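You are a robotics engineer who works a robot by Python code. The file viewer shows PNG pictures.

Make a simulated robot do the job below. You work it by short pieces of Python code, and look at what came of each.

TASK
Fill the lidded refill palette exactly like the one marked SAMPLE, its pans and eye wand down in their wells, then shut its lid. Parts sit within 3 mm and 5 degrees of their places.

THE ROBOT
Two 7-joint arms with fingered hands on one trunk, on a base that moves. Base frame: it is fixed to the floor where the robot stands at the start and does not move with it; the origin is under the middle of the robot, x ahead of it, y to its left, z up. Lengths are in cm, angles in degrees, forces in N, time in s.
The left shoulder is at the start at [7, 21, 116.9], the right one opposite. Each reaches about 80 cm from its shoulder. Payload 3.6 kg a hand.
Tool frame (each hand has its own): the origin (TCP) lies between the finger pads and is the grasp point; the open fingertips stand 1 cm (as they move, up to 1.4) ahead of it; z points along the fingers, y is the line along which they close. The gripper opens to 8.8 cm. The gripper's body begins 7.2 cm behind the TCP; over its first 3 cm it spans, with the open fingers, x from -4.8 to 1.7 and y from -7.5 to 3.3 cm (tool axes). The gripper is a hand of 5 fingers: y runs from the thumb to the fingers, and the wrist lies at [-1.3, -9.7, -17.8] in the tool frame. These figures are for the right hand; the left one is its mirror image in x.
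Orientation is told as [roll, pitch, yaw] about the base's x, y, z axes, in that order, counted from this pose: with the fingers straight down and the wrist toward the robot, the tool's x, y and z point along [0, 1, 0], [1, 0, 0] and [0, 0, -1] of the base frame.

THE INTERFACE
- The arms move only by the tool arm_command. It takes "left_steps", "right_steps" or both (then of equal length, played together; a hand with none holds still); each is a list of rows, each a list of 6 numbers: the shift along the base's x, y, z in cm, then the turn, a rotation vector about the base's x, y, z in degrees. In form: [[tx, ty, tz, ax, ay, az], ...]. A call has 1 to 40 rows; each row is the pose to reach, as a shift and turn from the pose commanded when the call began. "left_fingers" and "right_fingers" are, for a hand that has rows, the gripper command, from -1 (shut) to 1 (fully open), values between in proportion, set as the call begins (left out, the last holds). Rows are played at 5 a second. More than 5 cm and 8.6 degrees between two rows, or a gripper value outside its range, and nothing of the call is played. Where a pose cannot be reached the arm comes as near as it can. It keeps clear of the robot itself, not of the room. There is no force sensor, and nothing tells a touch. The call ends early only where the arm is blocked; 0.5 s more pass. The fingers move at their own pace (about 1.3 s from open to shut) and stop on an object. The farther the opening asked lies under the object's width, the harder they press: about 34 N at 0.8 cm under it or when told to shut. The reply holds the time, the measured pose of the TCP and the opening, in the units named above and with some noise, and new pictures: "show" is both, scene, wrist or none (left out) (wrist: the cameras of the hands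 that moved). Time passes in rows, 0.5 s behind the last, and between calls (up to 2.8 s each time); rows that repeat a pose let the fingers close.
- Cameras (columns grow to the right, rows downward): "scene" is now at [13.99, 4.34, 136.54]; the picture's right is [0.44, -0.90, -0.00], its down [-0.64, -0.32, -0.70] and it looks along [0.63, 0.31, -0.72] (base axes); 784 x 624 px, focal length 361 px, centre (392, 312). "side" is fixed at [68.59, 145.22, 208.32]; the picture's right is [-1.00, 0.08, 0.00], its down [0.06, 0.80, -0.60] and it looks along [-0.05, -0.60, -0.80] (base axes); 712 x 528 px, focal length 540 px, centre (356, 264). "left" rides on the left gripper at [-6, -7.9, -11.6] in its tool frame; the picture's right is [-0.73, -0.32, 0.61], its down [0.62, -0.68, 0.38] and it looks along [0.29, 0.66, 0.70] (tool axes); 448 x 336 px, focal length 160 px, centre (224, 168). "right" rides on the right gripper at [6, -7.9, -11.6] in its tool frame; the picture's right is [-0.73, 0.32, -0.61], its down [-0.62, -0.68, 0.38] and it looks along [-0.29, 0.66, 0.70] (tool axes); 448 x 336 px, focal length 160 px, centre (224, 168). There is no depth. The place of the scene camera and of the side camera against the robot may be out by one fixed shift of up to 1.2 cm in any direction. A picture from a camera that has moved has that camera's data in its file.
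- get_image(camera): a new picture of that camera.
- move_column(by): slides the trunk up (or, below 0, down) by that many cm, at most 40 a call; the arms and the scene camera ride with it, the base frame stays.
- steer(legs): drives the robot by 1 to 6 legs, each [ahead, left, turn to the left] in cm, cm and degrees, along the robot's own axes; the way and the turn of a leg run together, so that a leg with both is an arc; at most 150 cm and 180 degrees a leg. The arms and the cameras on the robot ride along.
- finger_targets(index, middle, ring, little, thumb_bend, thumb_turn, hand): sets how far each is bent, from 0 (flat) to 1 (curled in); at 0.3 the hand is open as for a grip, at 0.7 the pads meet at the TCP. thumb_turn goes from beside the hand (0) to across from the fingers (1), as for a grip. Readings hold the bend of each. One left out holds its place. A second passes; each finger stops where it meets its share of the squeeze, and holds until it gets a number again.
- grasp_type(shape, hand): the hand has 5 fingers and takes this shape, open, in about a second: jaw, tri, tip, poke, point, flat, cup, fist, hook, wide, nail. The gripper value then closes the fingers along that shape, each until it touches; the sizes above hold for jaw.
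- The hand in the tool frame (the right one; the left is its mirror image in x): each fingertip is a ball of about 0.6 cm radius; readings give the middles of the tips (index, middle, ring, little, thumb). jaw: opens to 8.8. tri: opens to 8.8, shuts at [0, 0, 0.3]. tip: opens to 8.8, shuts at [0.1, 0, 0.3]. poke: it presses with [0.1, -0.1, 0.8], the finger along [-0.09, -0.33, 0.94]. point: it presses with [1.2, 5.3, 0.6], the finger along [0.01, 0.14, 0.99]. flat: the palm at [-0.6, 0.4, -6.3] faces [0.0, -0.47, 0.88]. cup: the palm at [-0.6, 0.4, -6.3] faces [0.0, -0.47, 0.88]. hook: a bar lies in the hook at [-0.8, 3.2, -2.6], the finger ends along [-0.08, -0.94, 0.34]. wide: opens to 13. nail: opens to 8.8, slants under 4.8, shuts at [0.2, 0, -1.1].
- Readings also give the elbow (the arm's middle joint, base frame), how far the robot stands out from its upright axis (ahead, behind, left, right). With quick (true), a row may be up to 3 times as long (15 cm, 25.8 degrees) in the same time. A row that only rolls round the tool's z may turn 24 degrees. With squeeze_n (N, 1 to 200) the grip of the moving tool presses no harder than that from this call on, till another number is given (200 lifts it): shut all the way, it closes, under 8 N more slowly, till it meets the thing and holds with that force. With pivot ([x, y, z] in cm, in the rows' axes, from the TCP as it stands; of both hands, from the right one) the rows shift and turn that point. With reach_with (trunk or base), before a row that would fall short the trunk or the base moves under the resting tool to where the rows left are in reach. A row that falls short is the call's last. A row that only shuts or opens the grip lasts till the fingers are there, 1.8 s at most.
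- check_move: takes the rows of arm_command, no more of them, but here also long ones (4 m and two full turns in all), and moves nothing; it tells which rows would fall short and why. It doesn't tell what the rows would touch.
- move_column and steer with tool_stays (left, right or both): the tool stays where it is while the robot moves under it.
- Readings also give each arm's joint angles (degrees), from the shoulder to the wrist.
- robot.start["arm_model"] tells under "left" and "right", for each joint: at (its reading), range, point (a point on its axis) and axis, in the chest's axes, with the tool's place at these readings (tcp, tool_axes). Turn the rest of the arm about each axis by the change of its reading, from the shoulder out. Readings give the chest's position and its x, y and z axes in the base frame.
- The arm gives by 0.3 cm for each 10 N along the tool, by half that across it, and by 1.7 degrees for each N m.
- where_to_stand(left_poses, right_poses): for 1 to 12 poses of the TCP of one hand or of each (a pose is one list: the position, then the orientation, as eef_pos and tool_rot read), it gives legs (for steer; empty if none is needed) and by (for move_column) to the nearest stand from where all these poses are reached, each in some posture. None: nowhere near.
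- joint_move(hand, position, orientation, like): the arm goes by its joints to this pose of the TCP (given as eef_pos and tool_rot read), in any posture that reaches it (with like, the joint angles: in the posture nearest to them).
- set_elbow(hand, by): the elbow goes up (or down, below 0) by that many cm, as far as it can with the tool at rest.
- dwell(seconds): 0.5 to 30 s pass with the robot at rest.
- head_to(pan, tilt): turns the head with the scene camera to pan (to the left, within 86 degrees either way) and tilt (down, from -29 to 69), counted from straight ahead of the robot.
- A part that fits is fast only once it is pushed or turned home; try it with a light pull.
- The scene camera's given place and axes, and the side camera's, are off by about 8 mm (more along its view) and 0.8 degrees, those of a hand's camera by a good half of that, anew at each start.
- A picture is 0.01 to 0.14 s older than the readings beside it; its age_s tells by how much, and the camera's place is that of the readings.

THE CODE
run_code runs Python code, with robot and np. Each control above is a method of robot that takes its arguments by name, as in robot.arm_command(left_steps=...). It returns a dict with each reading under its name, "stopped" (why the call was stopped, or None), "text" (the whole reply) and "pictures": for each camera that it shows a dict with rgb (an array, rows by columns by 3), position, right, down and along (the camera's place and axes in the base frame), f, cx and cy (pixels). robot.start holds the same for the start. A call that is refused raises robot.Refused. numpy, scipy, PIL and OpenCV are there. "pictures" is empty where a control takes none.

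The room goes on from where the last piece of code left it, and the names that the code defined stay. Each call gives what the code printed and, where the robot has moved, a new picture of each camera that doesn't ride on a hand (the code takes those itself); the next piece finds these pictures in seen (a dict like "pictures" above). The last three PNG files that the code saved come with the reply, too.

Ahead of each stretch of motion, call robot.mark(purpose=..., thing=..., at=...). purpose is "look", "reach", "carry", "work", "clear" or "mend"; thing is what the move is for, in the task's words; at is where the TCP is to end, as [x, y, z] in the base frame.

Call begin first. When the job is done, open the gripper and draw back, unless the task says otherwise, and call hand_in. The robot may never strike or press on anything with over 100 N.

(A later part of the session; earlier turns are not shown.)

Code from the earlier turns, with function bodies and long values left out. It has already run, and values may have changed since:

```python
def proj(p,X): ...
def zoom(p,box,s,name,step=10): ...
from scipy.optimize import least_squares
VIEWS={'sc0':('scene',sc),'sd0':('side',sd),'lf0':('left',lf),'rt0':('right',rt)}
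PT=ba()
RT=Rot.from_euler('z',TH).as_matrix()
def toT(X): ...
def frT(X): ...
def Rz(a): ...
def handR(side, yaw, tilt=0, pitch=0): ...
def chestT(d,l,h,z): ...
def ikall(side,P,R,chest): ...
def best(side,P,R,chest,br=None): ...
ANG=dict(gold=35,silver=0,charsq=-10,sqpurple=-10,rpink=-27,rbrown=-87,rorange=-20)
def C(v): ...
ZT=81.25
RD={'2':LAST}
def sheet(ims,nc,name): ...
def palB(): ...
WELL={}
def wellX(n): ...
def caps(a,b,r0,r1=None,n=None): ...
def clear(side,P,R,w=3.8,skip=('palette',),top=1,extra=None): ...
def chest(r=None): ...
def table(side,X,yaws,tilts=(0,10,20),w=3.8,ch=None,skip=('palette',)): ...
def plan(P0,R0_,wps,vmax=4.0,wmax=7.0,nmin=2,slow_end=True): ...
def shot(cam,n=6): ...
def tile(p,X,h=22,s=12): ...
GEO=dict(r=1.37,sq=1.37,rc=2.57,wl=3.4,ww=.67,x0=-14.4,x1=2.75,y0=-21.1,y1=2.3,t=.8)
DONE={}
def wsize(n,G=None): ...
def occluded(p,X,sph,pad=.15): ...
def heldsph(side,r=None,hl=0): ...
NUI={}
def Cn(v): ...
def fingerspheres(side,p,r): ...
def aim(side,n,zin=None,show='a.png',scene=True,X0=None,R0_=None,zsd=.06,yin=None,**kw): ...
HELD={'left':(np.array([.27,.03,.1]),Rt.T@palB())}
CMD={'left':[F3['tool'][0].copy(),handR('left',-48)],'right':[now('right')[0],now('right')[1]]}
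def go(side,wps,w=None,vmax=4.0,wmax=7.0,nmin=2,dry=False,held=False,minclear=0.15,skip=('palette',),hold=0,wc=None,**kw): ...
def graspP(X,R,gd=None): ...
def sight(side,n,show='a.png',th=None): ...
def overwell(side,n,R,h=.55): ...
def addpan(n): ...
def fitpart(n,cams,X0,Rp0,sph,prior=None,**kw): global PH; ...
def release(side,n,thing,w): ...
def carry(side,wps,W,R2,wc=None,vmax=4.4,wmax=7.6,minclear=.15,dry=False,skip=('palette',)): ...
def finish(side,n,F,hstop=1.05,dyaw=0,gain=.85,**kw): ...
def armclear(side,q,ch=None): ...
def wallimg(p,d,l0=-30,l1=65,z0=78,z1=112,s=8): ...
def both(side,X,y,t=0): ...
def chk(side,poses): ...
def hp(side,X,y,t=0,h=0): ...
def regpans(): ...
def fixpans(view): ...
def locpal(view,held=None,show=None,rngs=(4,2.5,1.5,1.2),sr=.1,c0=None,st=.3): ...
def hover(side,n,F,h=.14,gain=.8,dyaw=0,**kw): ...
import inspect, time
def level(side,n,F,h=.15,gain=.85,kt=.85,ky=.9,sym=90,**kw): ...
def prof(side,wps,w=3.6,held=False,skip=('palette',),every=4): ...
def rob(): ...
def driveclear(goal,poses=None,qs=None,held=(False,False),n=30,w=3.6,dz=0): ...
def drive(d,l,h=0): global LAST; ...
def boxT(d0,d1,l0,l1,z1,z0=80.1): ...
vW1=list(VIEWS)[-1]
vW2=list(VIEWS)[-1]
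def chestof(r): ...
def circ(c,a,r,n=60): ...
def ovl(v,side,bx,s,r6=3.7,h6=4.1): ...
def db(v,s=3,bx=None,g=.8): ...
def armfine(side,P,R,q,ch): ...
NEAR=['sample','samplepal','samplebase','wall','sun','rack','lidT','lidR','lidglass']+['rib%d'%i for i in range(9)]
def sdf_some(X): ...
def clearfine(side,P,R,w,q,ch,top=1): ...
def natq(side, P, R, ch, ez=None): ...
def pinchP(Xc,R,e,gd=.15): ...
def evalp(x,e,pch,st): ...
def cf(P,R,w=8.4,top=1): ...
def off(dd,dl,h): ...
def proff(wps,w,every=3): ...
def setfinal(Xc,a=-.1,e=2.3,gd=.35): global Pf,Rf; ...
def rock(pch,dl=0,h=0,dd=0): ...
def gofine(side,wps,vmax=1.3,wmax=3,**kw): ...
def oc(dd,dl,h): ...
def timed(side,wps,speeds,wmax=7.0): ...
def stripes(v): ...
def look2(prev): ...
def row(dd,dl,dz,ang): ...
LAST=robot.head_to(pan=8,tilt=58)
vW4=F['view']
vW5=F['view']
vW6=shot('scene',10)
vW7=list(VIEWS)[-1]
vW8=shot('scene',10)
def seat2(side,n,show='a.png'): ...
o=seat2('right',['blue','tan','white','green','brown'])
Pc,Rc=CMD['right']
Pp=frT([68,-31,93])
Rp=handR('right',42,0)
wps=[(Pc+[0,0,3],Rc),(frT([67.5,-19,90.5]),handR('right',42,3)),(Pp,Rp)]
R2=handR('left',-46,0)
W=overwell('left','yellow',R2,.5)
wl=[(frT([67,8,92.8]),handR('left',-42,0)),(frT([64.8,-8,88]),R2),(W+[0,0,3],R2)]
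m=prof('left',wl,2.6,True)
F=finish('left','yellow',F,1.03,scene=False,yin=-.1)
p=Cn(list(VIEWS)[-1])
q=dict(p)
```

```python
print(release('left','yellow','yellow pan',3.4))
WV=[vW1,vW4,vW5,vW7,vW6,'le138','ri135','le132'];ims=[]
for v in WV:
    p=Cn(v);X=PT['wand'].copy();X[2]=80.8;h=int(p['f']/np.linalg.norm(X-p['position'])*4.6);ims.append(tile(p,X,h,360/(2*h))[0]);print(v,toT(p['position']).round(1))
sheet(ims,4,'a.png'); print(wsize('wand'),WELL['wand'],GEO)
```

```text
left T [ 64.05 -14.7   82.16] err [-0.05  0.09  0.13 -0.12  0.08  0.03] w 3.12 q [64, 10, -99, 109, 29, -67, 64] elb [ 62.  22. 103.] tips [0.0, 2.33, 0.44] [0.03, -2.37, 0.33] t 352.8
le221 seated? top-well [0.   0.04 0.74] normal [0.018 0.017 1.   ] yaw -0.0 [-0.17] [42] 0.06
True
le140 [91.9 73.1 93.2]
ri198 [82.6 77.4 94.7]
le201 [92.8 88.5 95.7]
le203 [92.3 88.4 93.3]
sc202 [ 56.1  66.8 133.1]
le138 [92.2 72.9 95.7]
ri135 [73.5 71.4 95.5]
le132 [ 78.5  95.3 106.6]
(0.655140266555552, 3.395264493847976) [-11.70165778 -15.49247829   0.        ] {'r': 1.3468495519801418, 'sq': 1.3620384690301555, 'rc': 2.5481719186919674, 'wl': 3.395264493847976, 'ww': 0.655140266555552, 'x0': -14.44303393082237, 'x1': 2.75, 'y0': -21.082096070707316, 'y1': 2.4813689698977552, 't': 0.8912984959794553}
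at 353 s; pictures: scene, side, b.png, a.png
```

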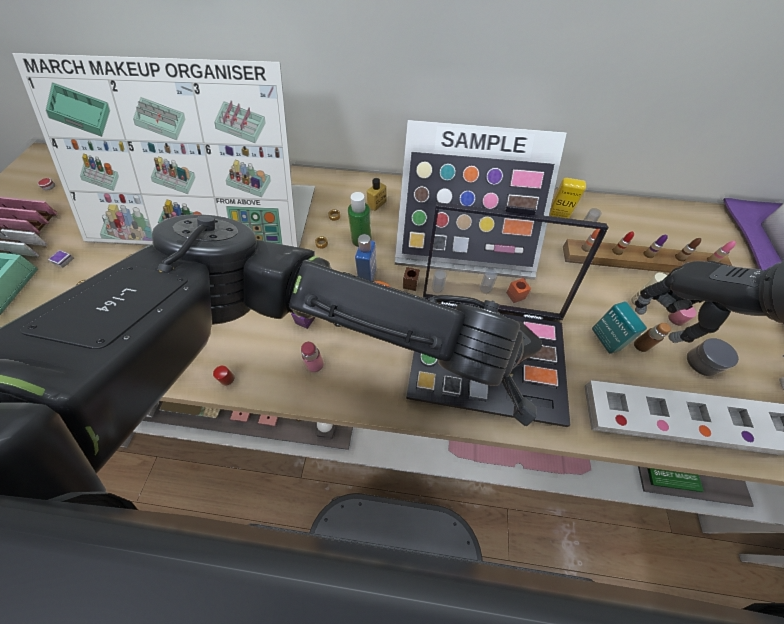

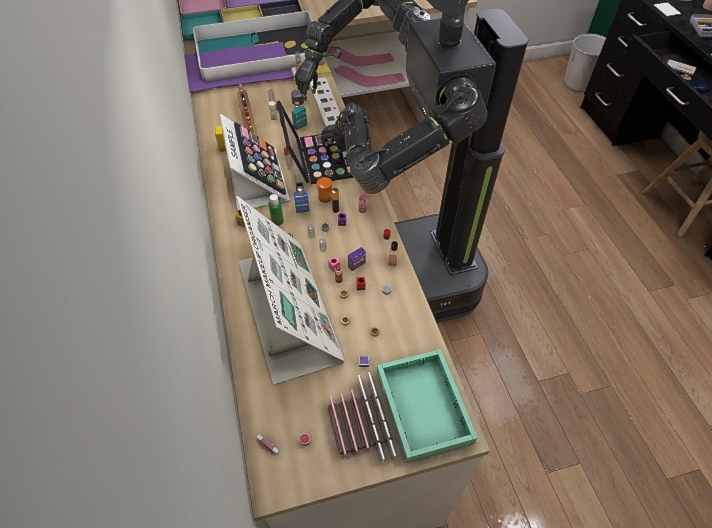

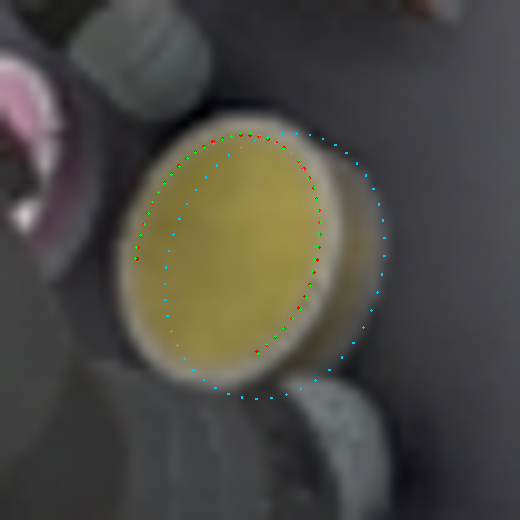

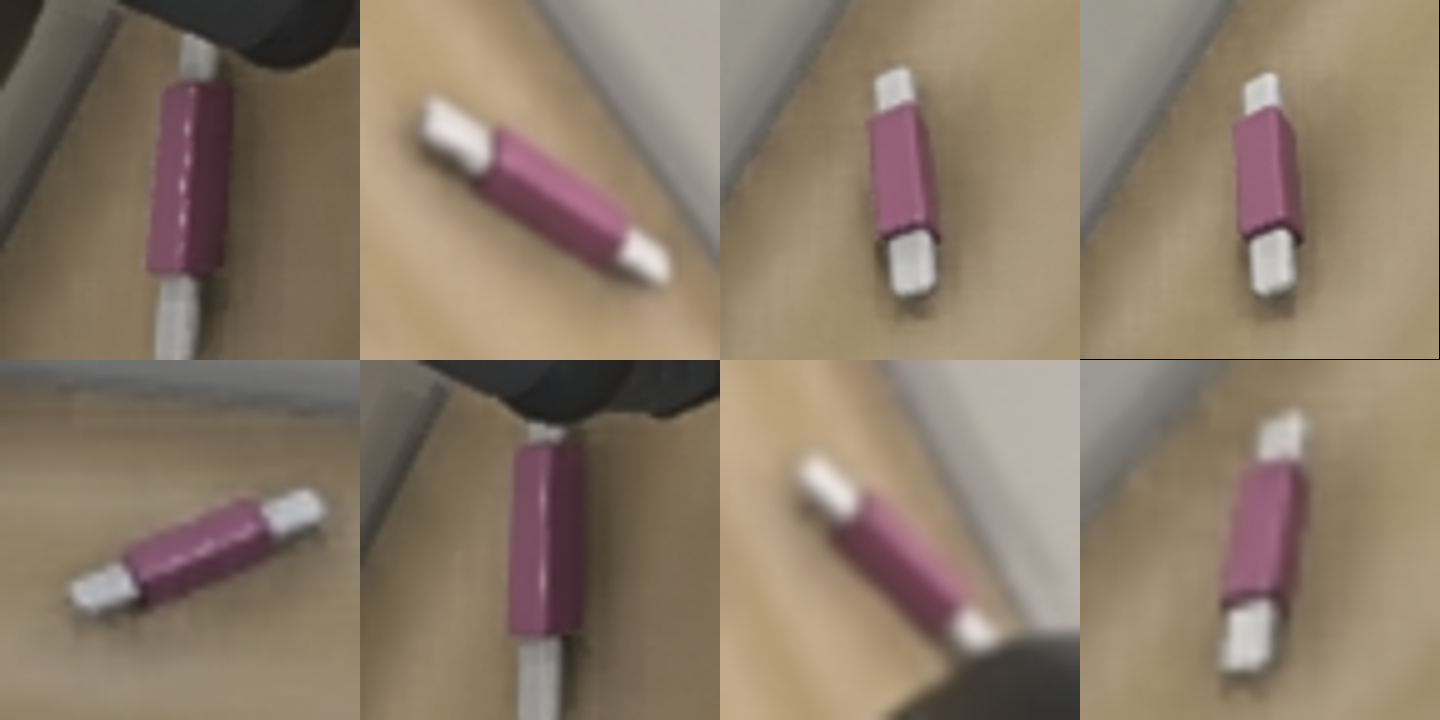

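```python
Xs=wellX('wand')+[0,0,.9];Xw=PT['wand'].copy();Xw[2]=ZT;Xr=frT([95.68,82.83,ZT]);PT['red']=Xr.copy();print(toT(Xs))
def mg(side,X,y,t,st):
    R=handR(side,y,t);P=X-R@[0,0,.45];ch=chestT(*st,116.6);q,m=natq(side,P,R,ch)
    return (round(m) if q is not None else -1,round(best(side,P,R,ch,-1)[1]))
print('slot')
for st in [(22,25,0),(24,18,0),(20,18,0),(24,10,0),(20,5,0),(27,-3,0),(20,-20,0),(22,-35,0),(24,-50,0)]:
    print(st,'R wand',mg('right',Xs,-3,0,st),mg('right',Xs,-3,8,st),'R177',mg('right',Xs,177,0,st),'L wand',mg('left',Xs,-3,0,st),'L-183',mg('left',Xs,177,0,st),'| red L',mg('left',wellX('red')+[0,0,.9],-55,0,st),'red R',mg('right',wellX('red')+[0,0,.9],49,0,st))
print('pick')
for st in [(42.5,65,0),(46,66,0),(48,67,0),(45,60,15),(44,55,25),(42,45,0),(46,50,0)]:
    print(st,'R wand',mg('right',Xw,37,0,st),mg('right',Xw,37,8,st),'L wand',mg('left',Xw,37,0,st),'red R',mg('right',Xr,37,0,st),'red L',mg('left',Xr,-30,0,st))
table('right',Xw,[37],tilts=(0,4,8,12),ch=chestT(47,66,0,116.6),w=2.4)
```

```text
[ 60.00761087 -18.2605707   81.91415801]
slot
(22, 25, 0) R wand (25, 25) (22, 22) R177 (6, 11) L wand (-1, -1) L-183 (-1, -1) | red L (-1, -1) red R (35, 35)
(24, 18, 0) R wand (13, 13) (10, 10) R177 (5, 10) L wand (-1, -1) L-183 (-1, -1) | red L (13, 13) red R (24, 24)
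(20, 18, 0) R wand (19, 19) (17, 17) R177 (6, 10) L wand (-1, -1) L-183 (-1, -1) | red L (12, 12) red R (32, 32)
(24, 10, 0) R wand (6, 6) (-1, 5) R177 (5, 5) L wand (-1, -1) L-183 (-1, -1) | red L (20, 27) red R (20, 20)
(20, 5, 0) R wand (10, 10) (6, 10) R177 (6, 6) L wand (-1, -1) L-183 (-1, -1) | red L (25, 35) red R (27, 27)
(27, -3, 0) R wand (-1, -1) (-1, 1) R177 (6, 13) L wand (-1, 2) L-183 (-1, 3) | red L (20, 24) red R (16, 16)
(20, -20, 0) R wand (6, 12) (6, 11) R177 (6, 10) L wand (6, 11) L-183 (6, 9) | red L (29, 29) red R (23, 31)
(22, -35, 0) R wand (-1, 3) (-1, -1) R177 (-1, -1) L wand (6, 7) L-183 (6, 9) | red L (33, 33) red R (-1, 4)
(24, -50, 0) R wand (-1, -1) (-1, -1) R177 (-1, -1) L wand (7, 10) L-183 (-1, 3) | red L (34, 37) red R (-1, -1)
pick
(42.5, 65, 0) R wand (-1, 3) (-1, 1) L wand (6, 19) red R (18, 18) red L (40, 43)
(46, 66, 0) R wand (16, 16) (13, 13) L wand (6, 16) red R (22, 22) red L (34, 34)
(48, 67, 0) R wand (21, 21) (18, 18) L wand (5, 14) red R (19, 24) red L (30, 30)
(45, 60, 15) R wand (27, 27) (24, 24) L wand (7, 23) red R (20, 29) red L (41, 45)
(44, 55, 25) R wand (32, 33) (26, 29) L wand (18, 21) red R (20, 32) red L (40, 46)
(42, 45, 0) R wand (-1, -1) (-1, -1) L wand (21, 29) red R (-1, -1) red L (48, 50)
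(46, 50, 0) R wand (-1, -1) (-1, -1) L wand (12, 22) red R (-1, -1) red L (44, 44)
  t 0 37:0.4wall/pa[17]
  t 4 37:0.7wall/pa[16]
  t 8 37:1.1wall/pa[15]
  t 12 37:1.4wall/pa[13]
at 353 s; pictures: none, as the robot has not moved
```

```python
from scipy.spatial import ConvexHull
from scipy.special import ndtr
WD=dict(a=1.87,b=.59,c=.59,L=3.33,tb=.45,tc=.28,r=.12,rt=.18)   # frame: x across, y along, z up
CV=np.array([[i,j,k] for i in(-1,1) for j in(-1,1) for k in(-1,1)],float)
def polysd(U,G):
    # signed distance of the pixels G to the convex polygon through U
    try: U=U[ConvexHull(U).vertices]
    except Exception: return np.full(len(G),9.)
    E=np.roll(U,-1,0)-U;L2=(E**2).sum(1)+1e-9;Dv=G[:,None]-U[None];t=((Dv*E).sum(-1)/L2).clip(0,1)
    d=np.sqrt(((Dv-t[...,None]*E)**2).sum(-1).min(1));ins=((E[:,0]*Dv[...,1]-E[:,1]*Dv[...,0])>=0).all(1);return np.where(ins,-d,d)
def wandmaps(p,X,R,G,sg,W=None):
    W=W or WD;o=(p['position']-X)@R;parts=[]
    for nm,cy,h,r in[('body',0,(W['b'],W['a'],W['c']),W['r'])]+[('tip',s*(W['L']+W['a']-.2)/2,(W['tb'],(W['L']-W['a']+.2)/2,W['tc']),W['rt']) for s in(-1,1)]:
        c=np.array([0,cy,0]);h=np.array(h);V=c+CV*(h-r)
        if nm=='tip': V[:,1]=np.sign(cy)*np.maximum(np.abs(V[:,1]),W['a']+(r*.3 if o[1]*np.sign(cy)>W['a'] else -.3))
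        Xc_=X+V@R.T;dep=((X+R@c-p['position'])@p['along'])
        # rounded corners: small spheres round the shrunk corners
        Sx=(Xc_[:,None]+r*_SPH[None]).reshape(-1,3);M=ndtr(-polysd(proj(p,Sx),G)/sg);fs=[]
        for ax in(2,0,1):
            s=np.sign(o[ax]-c[ax])
            if abs(o[ax]-c[ax])<h[ax]+.3: fs.append(np.zeros(len(G)));continue
            Vf=c+CV[CV[:,ax]==s]*(h-r*.3);fs.append(ndtr(-polysd(proj(p,X+Vf@R.T),G)/(sg+.3))+1e-4)
        fs=np.array(fs);fs/=fs.sum(0)+1e-12
        order=0 if nm=='body' else (1 if o[1]*np.sign(cy)>W['a'] else -1);parts.append((order,len(parts),M,fs))
    A=np.zeros((9,len(G)));rest=np.ones(len(G))
    for order,i,M,fs in sorted(parts,key=lambda t:-t[0]): A[3*i:3*i+3]=rest*M*fs;rest=rest*(1-M)
    return A,rest
_SPH=np.array([[np.cos(a)*np.cos(b),np.sin(a)*np.cos(b),np.sin(b)] for a in np.arange(8)*np.pi/4+.2 for b in(-.7,0,.7)]+[[0,0,1],[0,0,-1]])*1.03
def wandprep(p,X,R,sph=None,band=3.0):
    U=proj(p,X+(CV*[.6,3.4,.6])@R.T);lo=np.floor(U.min(0)-5).astype(int).clip(0);hi=np.minimum(np.ceil(U.max(0)+5).astype(int),p['rgb'].shape[1::-1])
    uu,vv=np.meshgrid(np.arange(lo[0],hi[0]),np.arange(lo[1],hi[1]));G=np.c_[uu.ravel(),vv.ravel()]+.5
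    A,rest=wandmaps(p,X,R,G,band/2);k=rest<.975;G=G[k]
    if sph is not None:
        d=p['along']+np.outer((G[:,0]-p['cx'])/p['f'],p['right'])+np.outer((G[:,1]-p['cy'])/p['f'],p['down']);d/=np.linalg.norm(d,axis=1)[:,None]
        G=G[~occluded(p,p['position']+d*(np.linalg.norm(X-p['position'])+6),sph,.12)]
    I=p['rgb'][(G[:,1]-.5).astype(int),(G[:,0]-.5).astype(int)].astype(float)
    A2,r2=wandmaps(p,X-[0,0,.5],R,G,3.0);g=(G-G.mean(0))/(G.std(0)+1e-6)
    ax=proj(p,X+R[:,1])-proj(p,X);ax/=np.linalg.norm(ax);t=(G-proj(p,X))@ax;s=(G-proj(p,X))@[-ax[1],ax[0]];t/=np.abs(t).max()
    sd_=ndtr(s/2);Bg=np.array([k_*np.exp(-((t-c)/.5)**2) for k_ in(sd_,1-sd_) for c in(-1,-.33,.33,1)]+[1-r2])
    T=np.array([[.577,.577,.577],[.707,-.707,0],[.408,.408,-.816]])*np.array([[.6],[1.5],[1.5]])
    return dict(p=p,G=G,I=I@T.T,T=T,Bg=Bg,t=t,sc=np.percentile(I.mean(1),90)/100+.3)
def wandres(V,X,R,sg,W=None,full=False):
    A,rest=wandmaps(V['p'],X,R,V['G'],sg,W);M=np.vstack([A,A[:2]*V['t'],V['Bg']*rest]).T
    c=np.linalg.solve(M.T@M+1e-3*np.eye(M.shape[1]),M.T@V['I']);fit=M@c
    return fit if full else ((V['I']-fit)/V['sc']).ravel()
def wandshow(V,X,R,sg,size=340):
    p=V['p'];fit=wandres(V,X,R,sg,full=True)@np.linalg.inv(V['T']).T;q=dict(p);a=p['rgb'].astype(float).copy();a[(V['G'][:,1]-.5).astype(int),(V['G'][:,0]-.5).astype(int)]=fit
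    h=int(np.abs(proj(p,X+(CV*[.6,3.4,.6])@R.T)-proj(p,X)).max())+6;out=[]
    for im_ in(p['rgb'],a): q['rgb']=255*(np.clip(im_,0,255)/255.)**.75;out.append(tile(q,X,h,size/(2*h))[0])
    return out
SG={'le':.75,'ri':.9,'sc':.55}
def bodysph(v):
    return fingerspheres(VIEWS[v][0],Cn(v),RD[v]) if v[:2] in('le','ri') else None
X0=frT([104.35,81.75,80.68]);th0=37.4;WV=[vW1,vW4,vW5,vW7,vW6,'le138','le132',vW8]
def sph2(v):
    s=bodysph(v)
    if s is not None: s=s.copy();s[:,3]+=.25
    return s
PV=[wandprep(Cn(v),X0,RT@Rz(th0),sph2(v),4) for v in WV];keys=['a','b','c','L','tb','tc']
def unpack(x):
    W=dict(WD);W.update(zip(keys,x[:6]));return W,x[6:9],x[9],x[10:13],x[13:].reshape(-1,3)
def fall(x):
    W,dX,th_,sg,nu=unpack(x);R=RT@Rz(th0+th_);r=[wandres(V,X0+dX+n_,R,sg[['le','ri','sc'].index(v[:2])],W)/4 for V,v,n_ in zip(PV,WV,nu)]
    return np.concatenate(r+[nu.ravel()/.08]*6+[[((X0+dX)[2]-W['c']-80.08)/.03]]*6)
t0=time.time();x0=np.r_[[WD[k] for k in keys],0,0,0,0,.75,.9,.55,np.zeros(3*len(WV))]
s_=least_squares(fall,x0,loss='soft_l1',f_scale=1.5,diff_step=None,x_scale=np.r_[[.05]*9,1,.1,.1,.1,[.05]*(3*len(WV))],max_nfev=14,jac='2-point')
W_,dX,th_,sg,nu=unpack(s_.x);print(time.time()-t0,{k:round(a,3) for k,a in W_.items()},toT(X0+dX).round(2),th0+th_,sg.round(2));print(dict(zip(WV,(nu@RT).round(2).tolist())))
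WD.update(W_);SG=dict(zip(['le','ri','sc'],sg));XW0=X0+dX;THW=th0+th_
ims=[wandshow(V,XW0+n_,RT@Rz(THW),SG[v[:2]],230) for V,v,n_ in zip(PV,WV,nu)];sheet([i[0] for i in ims[:6]]+[i[1] for i in ims[:6]],6,'a.png')
```

```text
47.043309688568115 {'a': np.float64(1.855), 'b': np.float64(0.628), 'c': np.float64(0.454), 'L': np.float64(3.357), 'tb': np.float64(0.461), 'tc': np.float64(0.151), 'r': 0.12, 'rt': 0.18} [104.56  81.56  80.54] 37.491889270713045 [0.76 1.01 0.52]
{'le140': [0.06, 0.13, 0.01], 'ri198': [0.1, -0.09, 0.02], 'le201': [0.06, -0.01, 0.03], 'le203': [-0.04, -0.06, -0.02], 'sc202': [-0.03, 0.01, -0.03], 'le138': [-0.16, -0.07, 0.38], 'le132': [0.02, 0.11, -0.03], 'sc205': [-0.02, 0.02, -0.02]}
at 353 s; pictures: a.png
```

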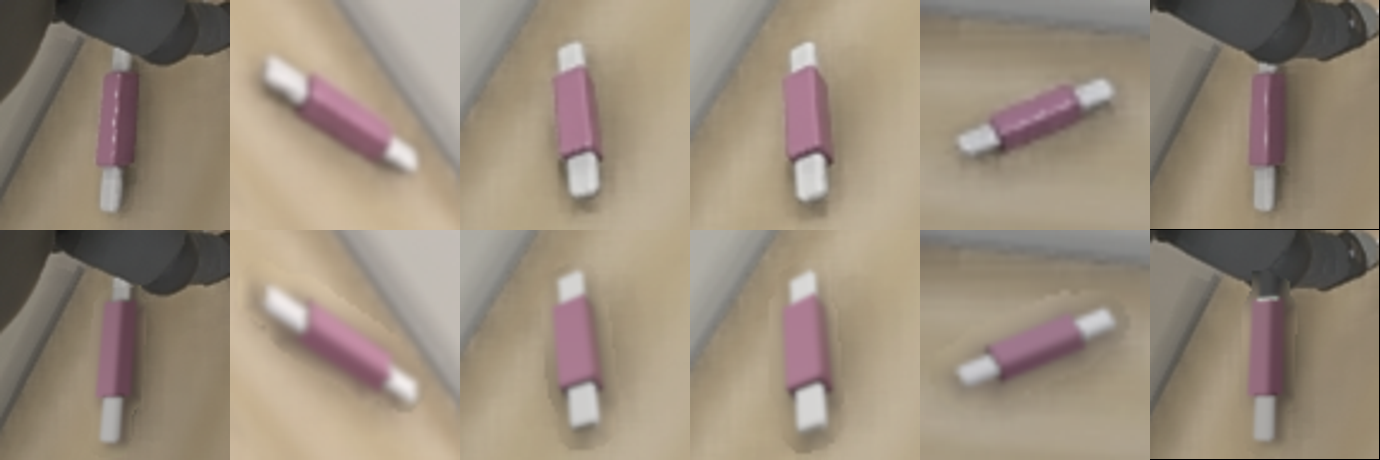

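```python
def sph2(v):
    s=bodysph(v)
    if s is not None: s=s.copy();s[:,3]*=1.32
    return s
WD.update(tc=.24,rt=.14,r=.1)
WV=[vW1,vW4,vW5,vW7,vW6,'le138','le132',vW8,'ri135',vW2]
X0=XW0.copy();th0=THW
PV=[wandprep(Cn(v),X0,RT@Rz(th0),sph2(v),4) for v in WV];print([len(V['G']) for V in PV])
keep=[i for i,V in enumerate(PV) if len(V['G'])>200];WV=[WV[i] for i in keep];PV=[PV[i] for i in keep]
t0=time.time();x0=np.r_[[WD[k] for k in keys],0,0,0,0,.75,.95,.55,np.zeros(3*len(WV))]
s_=least_squares(fall,x0,loss='soft_l1',f_scale=1.,x_scale=np.r_[[.05]*9,1,.1,.1,.1,[.05]*(3*len(WV))],max_nfev=14,jac='2-point')
W_,dX,th_,sg,nu=unpack(s_.x);print(time.time()-t0,{k:round(float(a),3) for k,a in W_.items()},toT(X0+dX).round(2),th0+th_,sg.round(2));print(dict(zip(WV,(nu@RT).round(2).tolist())))
WD.update(W_);SG=dict(zip(['le','ri','sc'],sg));XW0=X0+dX;THW=th0+th_
ims=[wandshow(V,XW0+n_,RT@Rz(THW),SG[v[:2]],460) for V,v,n_ in zip(PV,WV,nu)];sheet([ims[i][0] for i in(0,1,3)]+[ims[i][1] for i in(0,1,3)],3,'a.png')
```

```text
[1221, 851, 993, 1056, 567, 1246, 466, 567, 276, 35]
52.39454650878906 {'a': 1.847, 'b': 0.62, 'c': 0.443, 'L': 3.342, 'tb': 0.451, 'tc': 0.184, 'r': 0.1, 'rt': 0.14} [104.57  81.56  80.54] 37.50449202084554 [0.75 1.06 0.54]
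{'le140': [0.06, 0.16, -0.01], 'ri198': [0.09, -0.07, 0.02], 'le201': [0.05, -0.01, 0.04], 'le203': [-0.03, -0.06, -0.02], 'sc202': [-0.03, 0.02, -0.03], 'le138': [-0.2, -0.08, 0.43], 'le132': [0.01, 0.1, -0.03], 'sc205': [-0.02, 0.02, -0.02], 'ri135': [0.02, -0.01, 0.05]}
at 353 s; pictures: a.png
```

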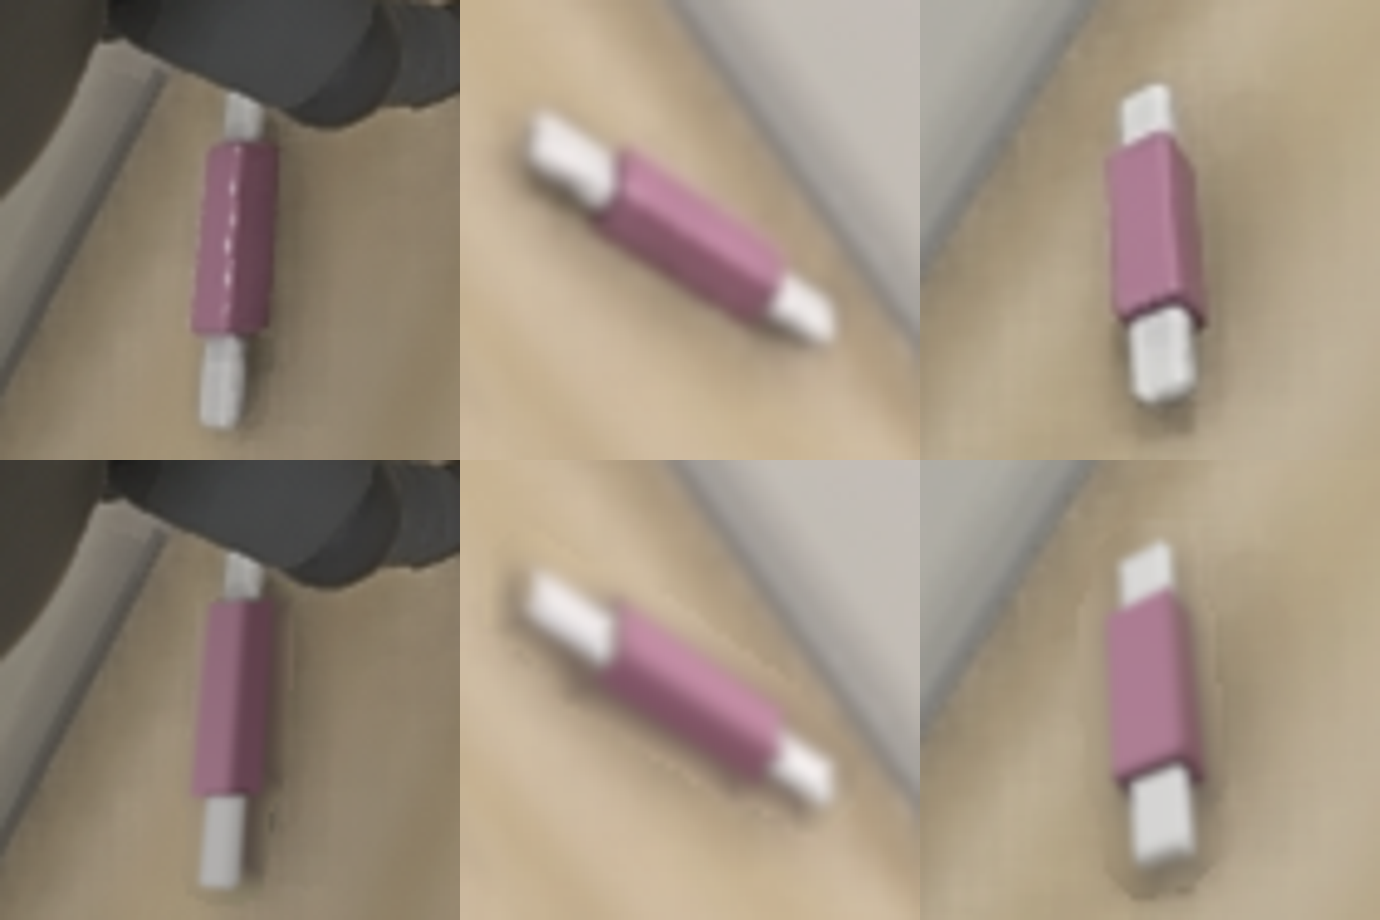

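```python
Xw=XW0.copy();Xw[2]=81.05;PT['wand']=Xw.copy();ANG['wand']=37.5
NEAR0=list(NEAR);NEAR[:]=['march','wall','dividers','dividers2','marchbase']
for st in [(46,66,0),(48,68,0),(47,68,8),(46,66,12),(45,62,12),(46,68,20)]:
    ch2=chestT(*st,116.6);out=[]
    for t in(6,12):
        R=handR('right',37.5,t);P=Xw-R@[0,0,.33]-[0,0,.2];qs,ms=ikall('right',P,R,ch2);k=(qs[:,5]<0)&(ms>4) if len(qs) else []
        if not np.any(k): out.append(None);continue
        qs,ms=qs[k],ms[k];r=[]
        for j3 in(-75,-95,-120):
            i=np.abs(qs[:,2]-j3).argmin();cl=[c for c in clearfine('right',P,R,2.6,qs[i],ch2,top=5) if c[1]=='march'][0];r.append((int(qs[i,2]),round(ms[i]),cl[0],cl[2][:3]))
        out.append((t,int(qs[0,3]),r))
    print(st,out,'redL',mg('left',Xr,-30,0,st))
for st in [(24,22,-20),(22,22,-15),(24,26,-25),(26,24,-30)]:
    print(st,'R wand',mg('right',Xs,-3,10,st),'red L',mg('left',wellX('red')+[0,0,.9],-55,0,st))
print('red at well');table('left',wellX('red')+[0,0,.9],[-42,-48,-52,-56,-60],tilts=(0,),ch=chestT(24,22,-20,116.6),w=3.3)
```

```text
(46, 66, 0) [(6, 50, [(-74, 13, -0.81, 'for'), (-95, 14, -0.93, 'for'), (-120, 10, -0.83, 'for')]), (12, 50, [(-75, 11, -0.51, 'for'), (-95, 12, -0.36, 'for'), (-120, 8, 0.54, 'for')])] redL (34, 34)
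(48, 68, 0) [(6, 63, [(-74, 20, -0.93, 'for'), (-94, 21, -0.85, 'for'), (-119, 16, -0.77, 'for')]), (12, 63, [(-75, 18, -0.83, 'for'), (-95, 19, -0.92, 'for'), (-119, 14, -0.24, 'for')])] redL (30, 30)
(47, 68, 8) [(6, 71, [(-73, 20, -0.93, 'for'), (-95, 29, -0.88, 'for'), (-119, 27, -0.91, 'for')]), (12, 71, [(-75, 17, -0.94, 'for'), (-93, 23, -0.76, 'for'), (-119, 25, -0.64, 'for')])] redL (34, 39)
(46, 66, 12) [(6, 70, [(-75, 21, -0.92, 'for'), (-94, 29, -0.77, 'for'), (-119, 28, -0.9, 'for')]), (12, 69, [(-76, 17, -0.94, 'for'), (-95, 24, -0.8, 'for'), (-119, 27, -0.73, 'for')])] redL (36, 42)
(45, 62, 12) [(6, 56, [(-74, 24, -0.78, 'for'), (-96, 24, -0.9, 'for'), (-120, 21, -0.81, 'for')]), (12, 55, [(-75, 21, -0.76, 'for'), (-94, 22, -0.94, 'for'), (-120, 18, -0.27, 'for')])] redL (40, 44)
(46, 68, 20) [(6, 84, [(-74, 19, -0.94, 'for'), (-94, 26, -0.93, 'for'), (-119, 28, -0.91, 'for')]), (12, 83, [(-76, 14, -0.95, 'for'), (-95, 21, -0.94, 'for'), (-119, 27, -0.93, 'for')])] redL (34, 43)
(24, 22, -20) R wand (25, 25) red L (19, 27)
(22, 22, -15) R wand (26, 26) red L (22, 24)
(24, 26, -25) R wand (32, 34) red L (18, 27)
(26, 24, -30) R wand (29, 32) red L (14, 28)
red at well
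  t 0 -42:0.2w_char/th[22] -48:0.4w_char/th[25] -52:0.5w_char/th[26] -56:0.5w_gree/th[28] -60:0.4w_gree/th[29]
at 353 s; pictures: none, as the robot has not moved
```

```python
def mg2(side,X,y,t,st,z=116.6):
    R=handR(side,y,t);P=X-R@[0,0,.45];ch=chestT(*st,z);qs,ms=ikall(side,P,R,ch)
    if not len(qs): return (-1,-1,0,'')
    k=(qs[:,5]<0)&(np.abs(qs[:,2]+95)<25)
    if not k.any(): return (-1,round(ms.max()),0,'')
    qs,ms=qs[k],ms[k];i=ms.argmax();return (round(ms[i]),qs[i].round().astype(int).tolist(),*armclear(side,qs[i],ch))
print('pick')
for st in [(42.5,65,0),(40,60,0),(42,58,10),(42,55,20),(44,52,25),(40,58,20)]:
    print(st,'L wand',mg2('left',Xw,37.5,0,st),'red R',mg2('right',Xr,37,0,st))
print('slot');res=[]
Xrw=wellX('red')+[0,0,.9]
for d in(34,38,42,46):
    for l in(-10,-3,4,11,18):
        for h in(0,-15,-30,-45):
            a=mg2('left',Xs,177,0,(d,l,h));b=mg2('right',Xrw,49,0,(d,l,h));res.append((min(a[0],b[0]),a[0],(d,l,h),a,b))
res.sort(key=lambda r:-r[0]);[print(r[2:]) for r in res[:6]]
res.sort(key=lambda r:-r[1]);print('wand only');[print(r[2:4]) for r in [r for r in res if r[2][2]==0][:4]];
```

```text
pick
(42.5, 65, 0) L wand (14, [86, 22, -118, 76, 54, -67, 109], 5.9, 'march') red R (18, [67, -5, -91, 65, 43, -53, 45], 2.7, 'march')
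(40, 60, 0) L wand (19, [85, 26, -117, 69, 54, -62, 101], 5.6, 'march') red R (2, [68, -21, -90, 37, 52, -45, 33], 4.0, 'march')
(42, 58, 10) L wand (22, [85, 14, -118, 63, 57, -59, 97], 5.5, 'march') red R (17, [67, -6, -89, 58, 41, -54, 49], 2.4, 'march')
(42, 55, 20) L wand (24, [78, 1, -108, 44, 55, -56, 80], 5.1, 'march') red R (27, [72, 4, -95, 65, 44, -54, 61], 1.6, 'march')
(44, 52, 25) L wand (23, [75, 0, -100, 44, 49, -57, 75], 5.0, 'march') red R (28, [78, 5, -106, 68, 48, -53, 72], 1.1, 'march')
(40, 58, 20) L wand (13, [71, -10, -89, 25, 43, -57, 69], 4.9, 'march') red R (31, [77, 8, -103, 68, 49, -49, 63], 2.2, 'march')
slot
((34, 4, -45), (30, [87, 28, -117, 105, 121, -50, -82], 3.5, 'lidT'), (34, [70, 11, -103, 110, 57, -45, 14], 14.0, 'w_silver'))
((34, 11, -45), (28, [88, 16, -118, 88, 132, -53, -89], 3.5, 'lidT'), (35, [80, 18, -111, 109, 70, -34, 3], 14.2, 'w_silver'))
((38, 11, -45), (31, [86, 13, -116, 92, 127, -50, -82], 3.5, 'lidT'), (26, [85, 21, -118, 118, 61, -30, 15], 14.0, 'w_silver'))
((34, -3, -30), (28, [88, 19, -119, 106, 122, -52, -87], 3.5, 'lidT'), (25, [84, 8, -119, 119, 36, -42, 58], 13.5, 'w_silver'))
((34, -3, -45), (25, [80, 42, -112, 119, 107, -53, -75], 3.5, 'lidT'), (25, [60, 2, -99, 109, 48, -55, 18], 14.0, 'w_silver'))
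((38, 4, -45), (32, [84, 25, -115, 108, 115, -48, -73], 3.4, 'lidtab'), (25, [84, 10, -119, 119, 47, -34, 36], 13.7, 'w_silver'))
wand only
((38, -10, 0), (18, [85, -5, -117, 100, 122, -62, -95], 3.5, 'lidT'))
((42, -10, 0), (18, [81, -5, -114, 106, 114, -61, -85], 3.5, 'lidT'))
((34, -10, 0), (17, [89, -6, -119, 93, 129, -63, -104], 3.6, 'lidT'))
((46, -10, 0), (17, [76, -6, -113, 110, 106, -62, -76], 3.0, 'lidT'))
at 353 s; pictures: none, as the robot has not moved
```

```python
NEAR[:]=NEAR0
def arcposes(r0,goal,n=30):
    r0=np.array(r0,float);g=np.array(goal,float);th=np.radians(g[2]-r0[2]);ch_=g[:2]-r0[:2];out=[]
    for t in np.linspace(0,1,n):
        k=t if abs(th)<1e-6 else np.sin(th*t/2)/np.sin(th/2);out.append(np.r_[r0[:2]+Rz(np.degrees(th*(t-1)/2))[:2,:2]@ch_*k,r0[2]+np.degrees(th)*t])
    return out
def driveclear(goals,poses=None,qs=None,held=(False,False),w=3.6,r0=None,ch=None,hl=(0,0)):
    r0=rob() if r0 is None else np.array(r0,float);cp,cR=ch or chest();goals=[goals] if np.ndim(goals)==1 else goals;path=[];a=r0
    for g in goals: path+=arcposes(a,g);a=g
    print('robot d max',max(r[0] for r in path).round(1))
    for k,s in enumerate(('left','right')):
        P,R=(poses or {}).get(s,CMD[s]);q=(qs or {}).get(s,LAST[s+'_joint angles']);out=[];ex=caps((-hl[k]-.01,0,.5),(hl[k],0,.5),1.4) if held[k] else None
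        for i,r in enumerate(path):
            Rd=Rz(r[2]-r0[2]);o0=frT([*r0[:2],0]);o=frT([*r[:2],0])
            out.append((clear(s,o+Rd@(P-o0),Rd@R,w,(),extra=ex),armclear(s,np.array(q),(o+Rd@(cp-o0),Rd@cR)),i))
        print(s,'hand',min((o[0],o[2]) for o in out),'arm',min((o[1],o[2]) for o in out),'ends',toT(o+Rd@(P-o0)).round(1))
FAR=(42,61,8)
Pc,Rc=CMD['left'];Pl=frT([70,24,94]);Rl_=handR('left',-8,0)
wl=[(Pc+[0,0,3],Rc),(frT([66,-5,90]),handR('left',-42,0)),(frT([70,10,94]),handR('left',-28,0)),(Pl,Rl_)]
prof('left',wl,3.3);go('left',wl,dry=True);ql=natq('left',Pl,Rl_,chest());print(ql)
Pp=frT([65,0,93.5]);Rp=handR('right',38,0);wr=[(frT([69,-16,93.3]),handR('right',42,0)),(Pp,Rp)]
prof('right',wr);go('right',wr,dry=True);qr=natq('right',Pp,Rp,chest());print(qr)
driveclear(FAR,{'left':(Pl,Rl_),'right':(Pp,Rp)},{'left':ql[0],'right':qr[0]})
print(mg2('left',Xw,37.5,0,FAR),mg2('right',Xr,37,0,FAR),mg2('right',Xr,25,0,FAR))
```

```text
0.2:w_yello/thu 2.3:w_yello/ind 4.0:w_tan/thu 5.6:w_blue/ind 7.0:w_green/thu 6.1:jar/ind 5.1:jar/ind 5.0:mascara/thu 4.3:mascara/thu 4.3:mascara/ind 4.5:mascara/ind 6.2:mascara/ind 9.1:mascara/ind
rows 14 clear ((0.11, 'w_yellow', 'thumb'), '0/50') 
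(array([ 76.08148196,  80.19620262, -86.69740006, 135.78939049,
        50.14963542, -61.57293558,  57.84011789]), np.float64(8.21060951222944))
4.5:tealbox/ind 5.4:tealbox/thu 5.3:lidR/cur 5.2:lidR/cur 5.3:lidR/cur 5.4:lidT/cur 5.6:lidT/cur 6.2:lidT/cur 6.9:lidT/cur 7.7:lidT/cur 8.4:lidT/cur 8.1:jar/ind 7.7:jar/ind
rows 10 clear ((4.52, 'tealbox', 'index'), '0/50') right hand would fall short: row 8, 9, 10 (row 8: the arm would meet the other arm; short by 4.1 cm and 1.0 degrees; the last pose is in reach with the trunk moved by -15.0 cm; with reach_with the robot looks for a place from which the rows are in reach)
right fingertips at the last pose, as now bent (base frame): [[65.4, 14.7, 93.2], [64.1, 12.2, 97.5], [65.0, 11.1, 98.2], [65.7, 10.4, 98.7], [62.2, 11.0, 93.3]]
(array([ 78.46002096,  30.95286001, -91.11625753, 132.32103033,
        44.3644586 , -75.36534918,  66.8110624 ]), np.float64(5.6346508156576505))
robot d max 42.0
left hand ((6.72, 'purplebox', 'thumb'), 4) arm ((18.2, 'foundation'), 4) ends [80.7 92.6 94. ]
right hand ((3.72, 'mascara', 'index'), 5) arm ((8.9, 'lidL'), 16) ends [79.4 68.1 93.5]
(20, [85, 14, -118, 65, 57, -61, 100], 5.6, 'march') (21, [67, -2, -89, 64, 41, -54, 49], 2.3, 'march') (18, [67, -5, -90, 63, 36, -61, 63], 3.5, 'march')
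at 353 s; pictures: scene, side
```

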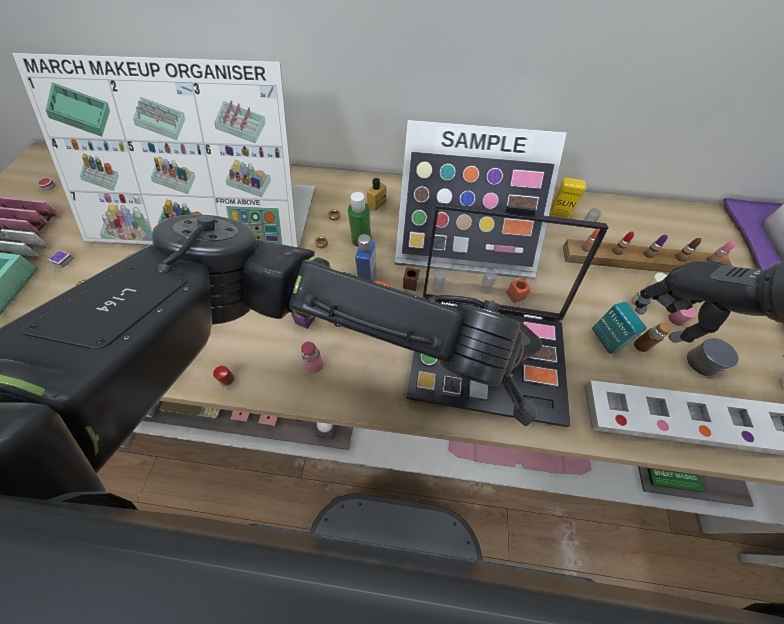

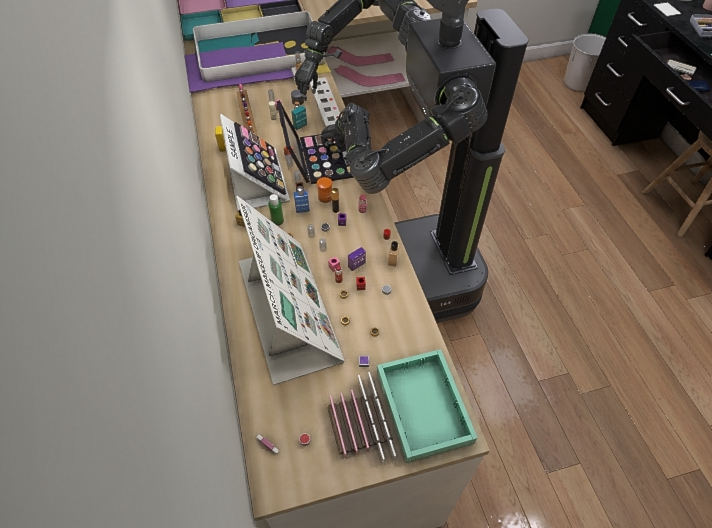

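```python
Pl=frT([71.5,31,94]);Rl_=handR('left',-8,0)
wl=[(Pc+[0,0,3],Rc),(frT([66,-5,90]),handR('left',-42,0)),(frT([71,11,94]),handR('left',-30,0)),(Pl,Rl_)]
Pp=frT([67.3,1.5,93.5]);Rp=handR('right',42,0);wr=[(frT([69,-16,93.3]),handR('right',42,0)),(Pp,Rp)]
assert prof('left',wl,3.3)>3
ql=natq('left',Pl,Rl_,chest());qr=natq('right',Pp,Rp,chest());print(ql,qr)
driveclear(FAR,{'left':(Pl,Rl_),'right':(Pp,Rp)},{'left':ql[0],'right':qr[0]})
robot.mark(purpose='clear',thing='yellow pan',at=Pl.round(1).tolist())
go('left',wl,minclear=0)
vs=shot('scene',10);fixpans(vs);zoom(C(vs),(395,285,595,440),5,'a.png',0)
robot.mark(purpose='reach',thing='red pan',at=Xr.round(1).tolist())
go('right',wr)
drive(*FAR)
```

```text
0.2:w_yello/thu 2.6:w_tan/thu 4.5:w_blue/ind 6.3:w_white/ind 6.4:jar/thu 4.9:jar/ind 4.5:mascara/thu 4.0:mascara/thu 4.2:mascara/thu 5.2:mascara/ind 7.9:mascara/ind 7.8:purpleb/thu 7.0:purpleb/thu
(array([ 60.36183693,  87.87005064, -70.28732756, 127.27837912,
        59.48863963, -52.61772992,  41.57142769]), np.float64(16.721620879169336)) (array([ 78.29706977,  29.06973398, -89.75551098, 125.90234005,
        47.43520763, -70.83338618,  59.09912693]), np.float64(10.166613823601992))
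robot d max 42.0
left hand ((6.72, 'purplebox', 'thumb'), 1) arm ((18.5, 'foundation'), 1) ends [81.1 99.7 94. ]
right hand ((3.71, 'mascara', 'thumb'), 6) arm ((8.8, 'lidL'), 15) ends [81.4 69.9 93.5]
rows 15 clear ((0.11, 'w_yellow', 'thumb'), '0/50') 
left T [71.55 31.29 93.98] err [ 0.05  0.29 -0.02  0.09 -0.11  0.1 ] w 3.12 q [76, 88, -86, 128, 59, -52, 42] elb [ 38.  50. 116.] tips [0.0, 2.33, 0.44] [0.03, -2.37, 0.33] t 357.2
{'brown': [-0.09, -0.0], 'orange': [0.05, -0.04], 'cream': [0.02, -0.05], 'rbrown': [0.0, -0.02], 'rorange': [0.03, 0.05], 'pink': [-0.02, -0.04], 'teal': [-0.03, 0.06], 'purple': [-0.03, -0.02], 'white': [-0.02, 0.05], 'silver': [0.02, -0.04], 'green': [-0.03, 0.02], 'gold': [0.03, -0.06], 'charsq': [0.02, -0.04], 'blue': [0.06, 0.03], 'yellow': [-0.07, 0.05]}
rows 11 clear ((4.52, 'tealbox', 'index'), '0/50') 
right T [67.34  1.54 93.52] err [ 0.04  0.04  0.02  0.07 -0.05 -0.04] w 3.63 q [96, 28, -107, 127, 49, -59, 72] elb [ 62. -34. 119.] tips [0.07, 2.42, 0.25] [-0.05, -2.49, 0.27] t 359.8
stopped None robot [42.43 60.39  8.4 ] t 363.9
left T [81.34 99.49 93.84] err [ 0.05  0.29 -0.02  0.09 -0.11  0.1 ] w 3.12 q [76, 88, -86, 128, 59, -52, 42] elb [ 45. 113. 116.] tips [0.0, 2.33, 0.44] [0.03, -2.37, 0.33] t 363.9
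right T [81.8  69.51 93.48] err [ 0.04  0.04  0.02  0.07 -0.05 -0.04] w 3.63 q [96, 28, -107, 127, 49, -59, 72] elb [ 83.  33. 119.] tips [0.07, 2.42, 0.25] [-0.05, -2.49, 0.27] t 363.9
at 364 s; pictures: scene, side, a.png
```

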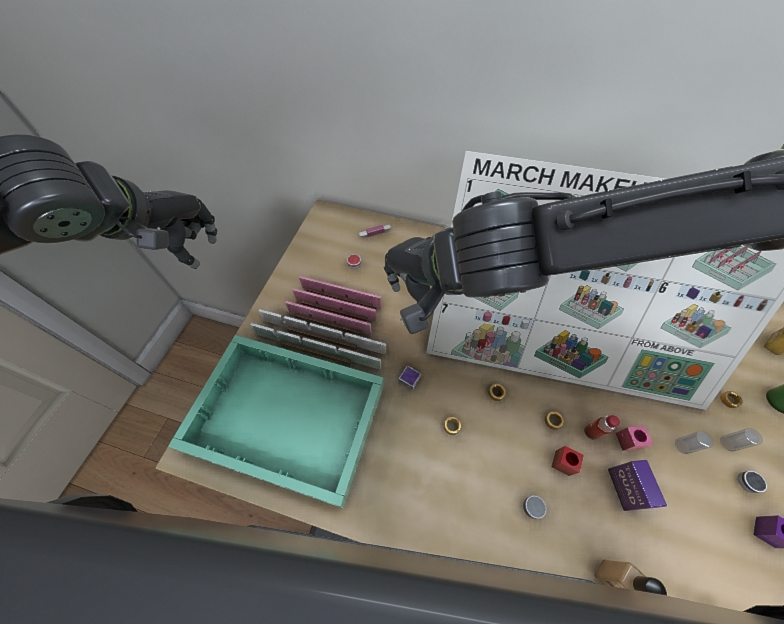

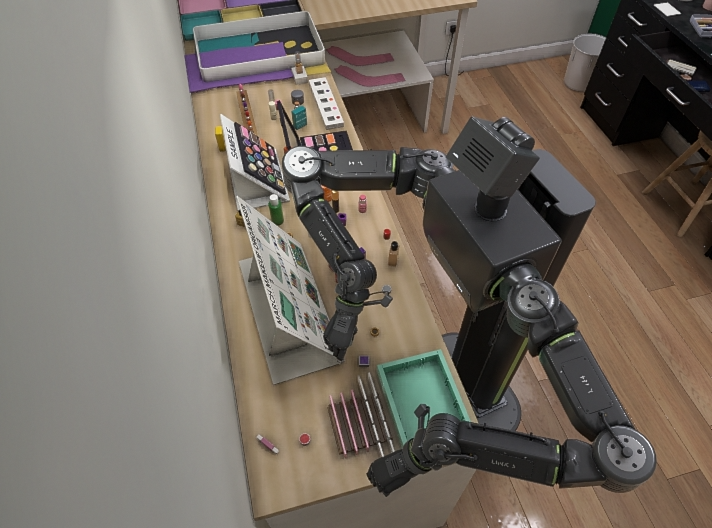

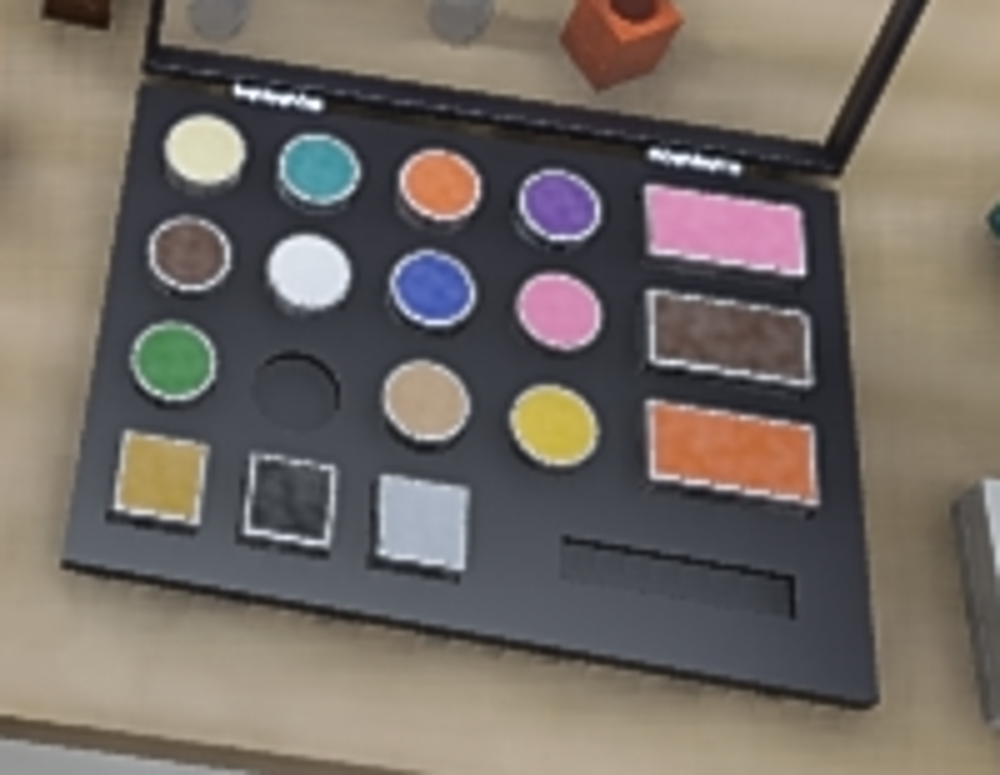

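```python
def armprof(side,wps,j3=(-75,-95,-120),every=6):
    rows,X,Rs=plan(*CMD[side],wps);out=[]
    for x,r in list(zip(X,Rs))[::every]+[(X[-1],Rs[-1])]:
        qs,ms=ikall(side,x,r,chest());k=(qs[:,5]<0)&(ms>2) if len(qs) else []
        if not np.any(k): out.append('--');continue
        qs=qs[k];out.append('%.1f:%s'%min(armclear(side,qs[np.abs(qs[:,2]-j).argmin()]) for j in j3))
    print('arm',' '.join(out))
vW9=shot('scene',10)
Rg=handR('right',28,0);G=graspP(Xr,Rg,.18)
wps=[(frT([89.5,80,90.5]),handR('right',33,0)),(G+[0,0,4.5],Rg),(G+[0,0,2.4],Rg)]
m=prof('right',wps);armprof('right',wps);assert m>2
robot.mark(purpose='reach',thing='red pan',at=G.round(1).tolist())
go('right',wps,wc=3.6)
F=sight('right','red');vW10=F['view'];print(armclear('right',np.array(LAST['right_joint angles'])))
zoom(C(F['view']),(0,0,448,336),2.5,'b.png',0)
```

```text
3.9:march/cur 3.9:march/cur 4.4:march/cur 5.1:march/cur 6.1:march/cur 6.0:divider/thu 5.5:divider/thu 4.7:divider/thu 4.1:divider/thu 4.0:divider/thu 4.2:divider/thu 4.8:divider/thu 5.0:divider/thu
arm 9.5:march 9.1:march 8.5:march 8.2:march 8.1:march 8.0:march 6.6:march 5.1:march 3.9:march 3.8:march
rows 8 clear ((3.85, 'march', 'curled'), '3/50') 
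right T [95.59 82.79 83.87] err [-0.09 -0.04  0.05  0.05  0.17 -0.07] w 3.56 q [76, -3, -100, 68, 45, -58, 69] elb [ 81.  49. 109.] tips [0.02, 2.36, 0.31] [-0.03, -2.4, 0.11] t 365.9
ri224 c [0.07 0.01 0.04 0.   0.   0.  ] lm 0 | part T [95.65 82.83 81.27] moved [-0.03 -0.   -0.  ] yaw -0.0 [-0.23] [52] 0.07 | tool-cmd [-0.09 -0.04  0.05]
(4.1, 'march')
at 366 s; pictures: scene, side, a.png, b.png
```

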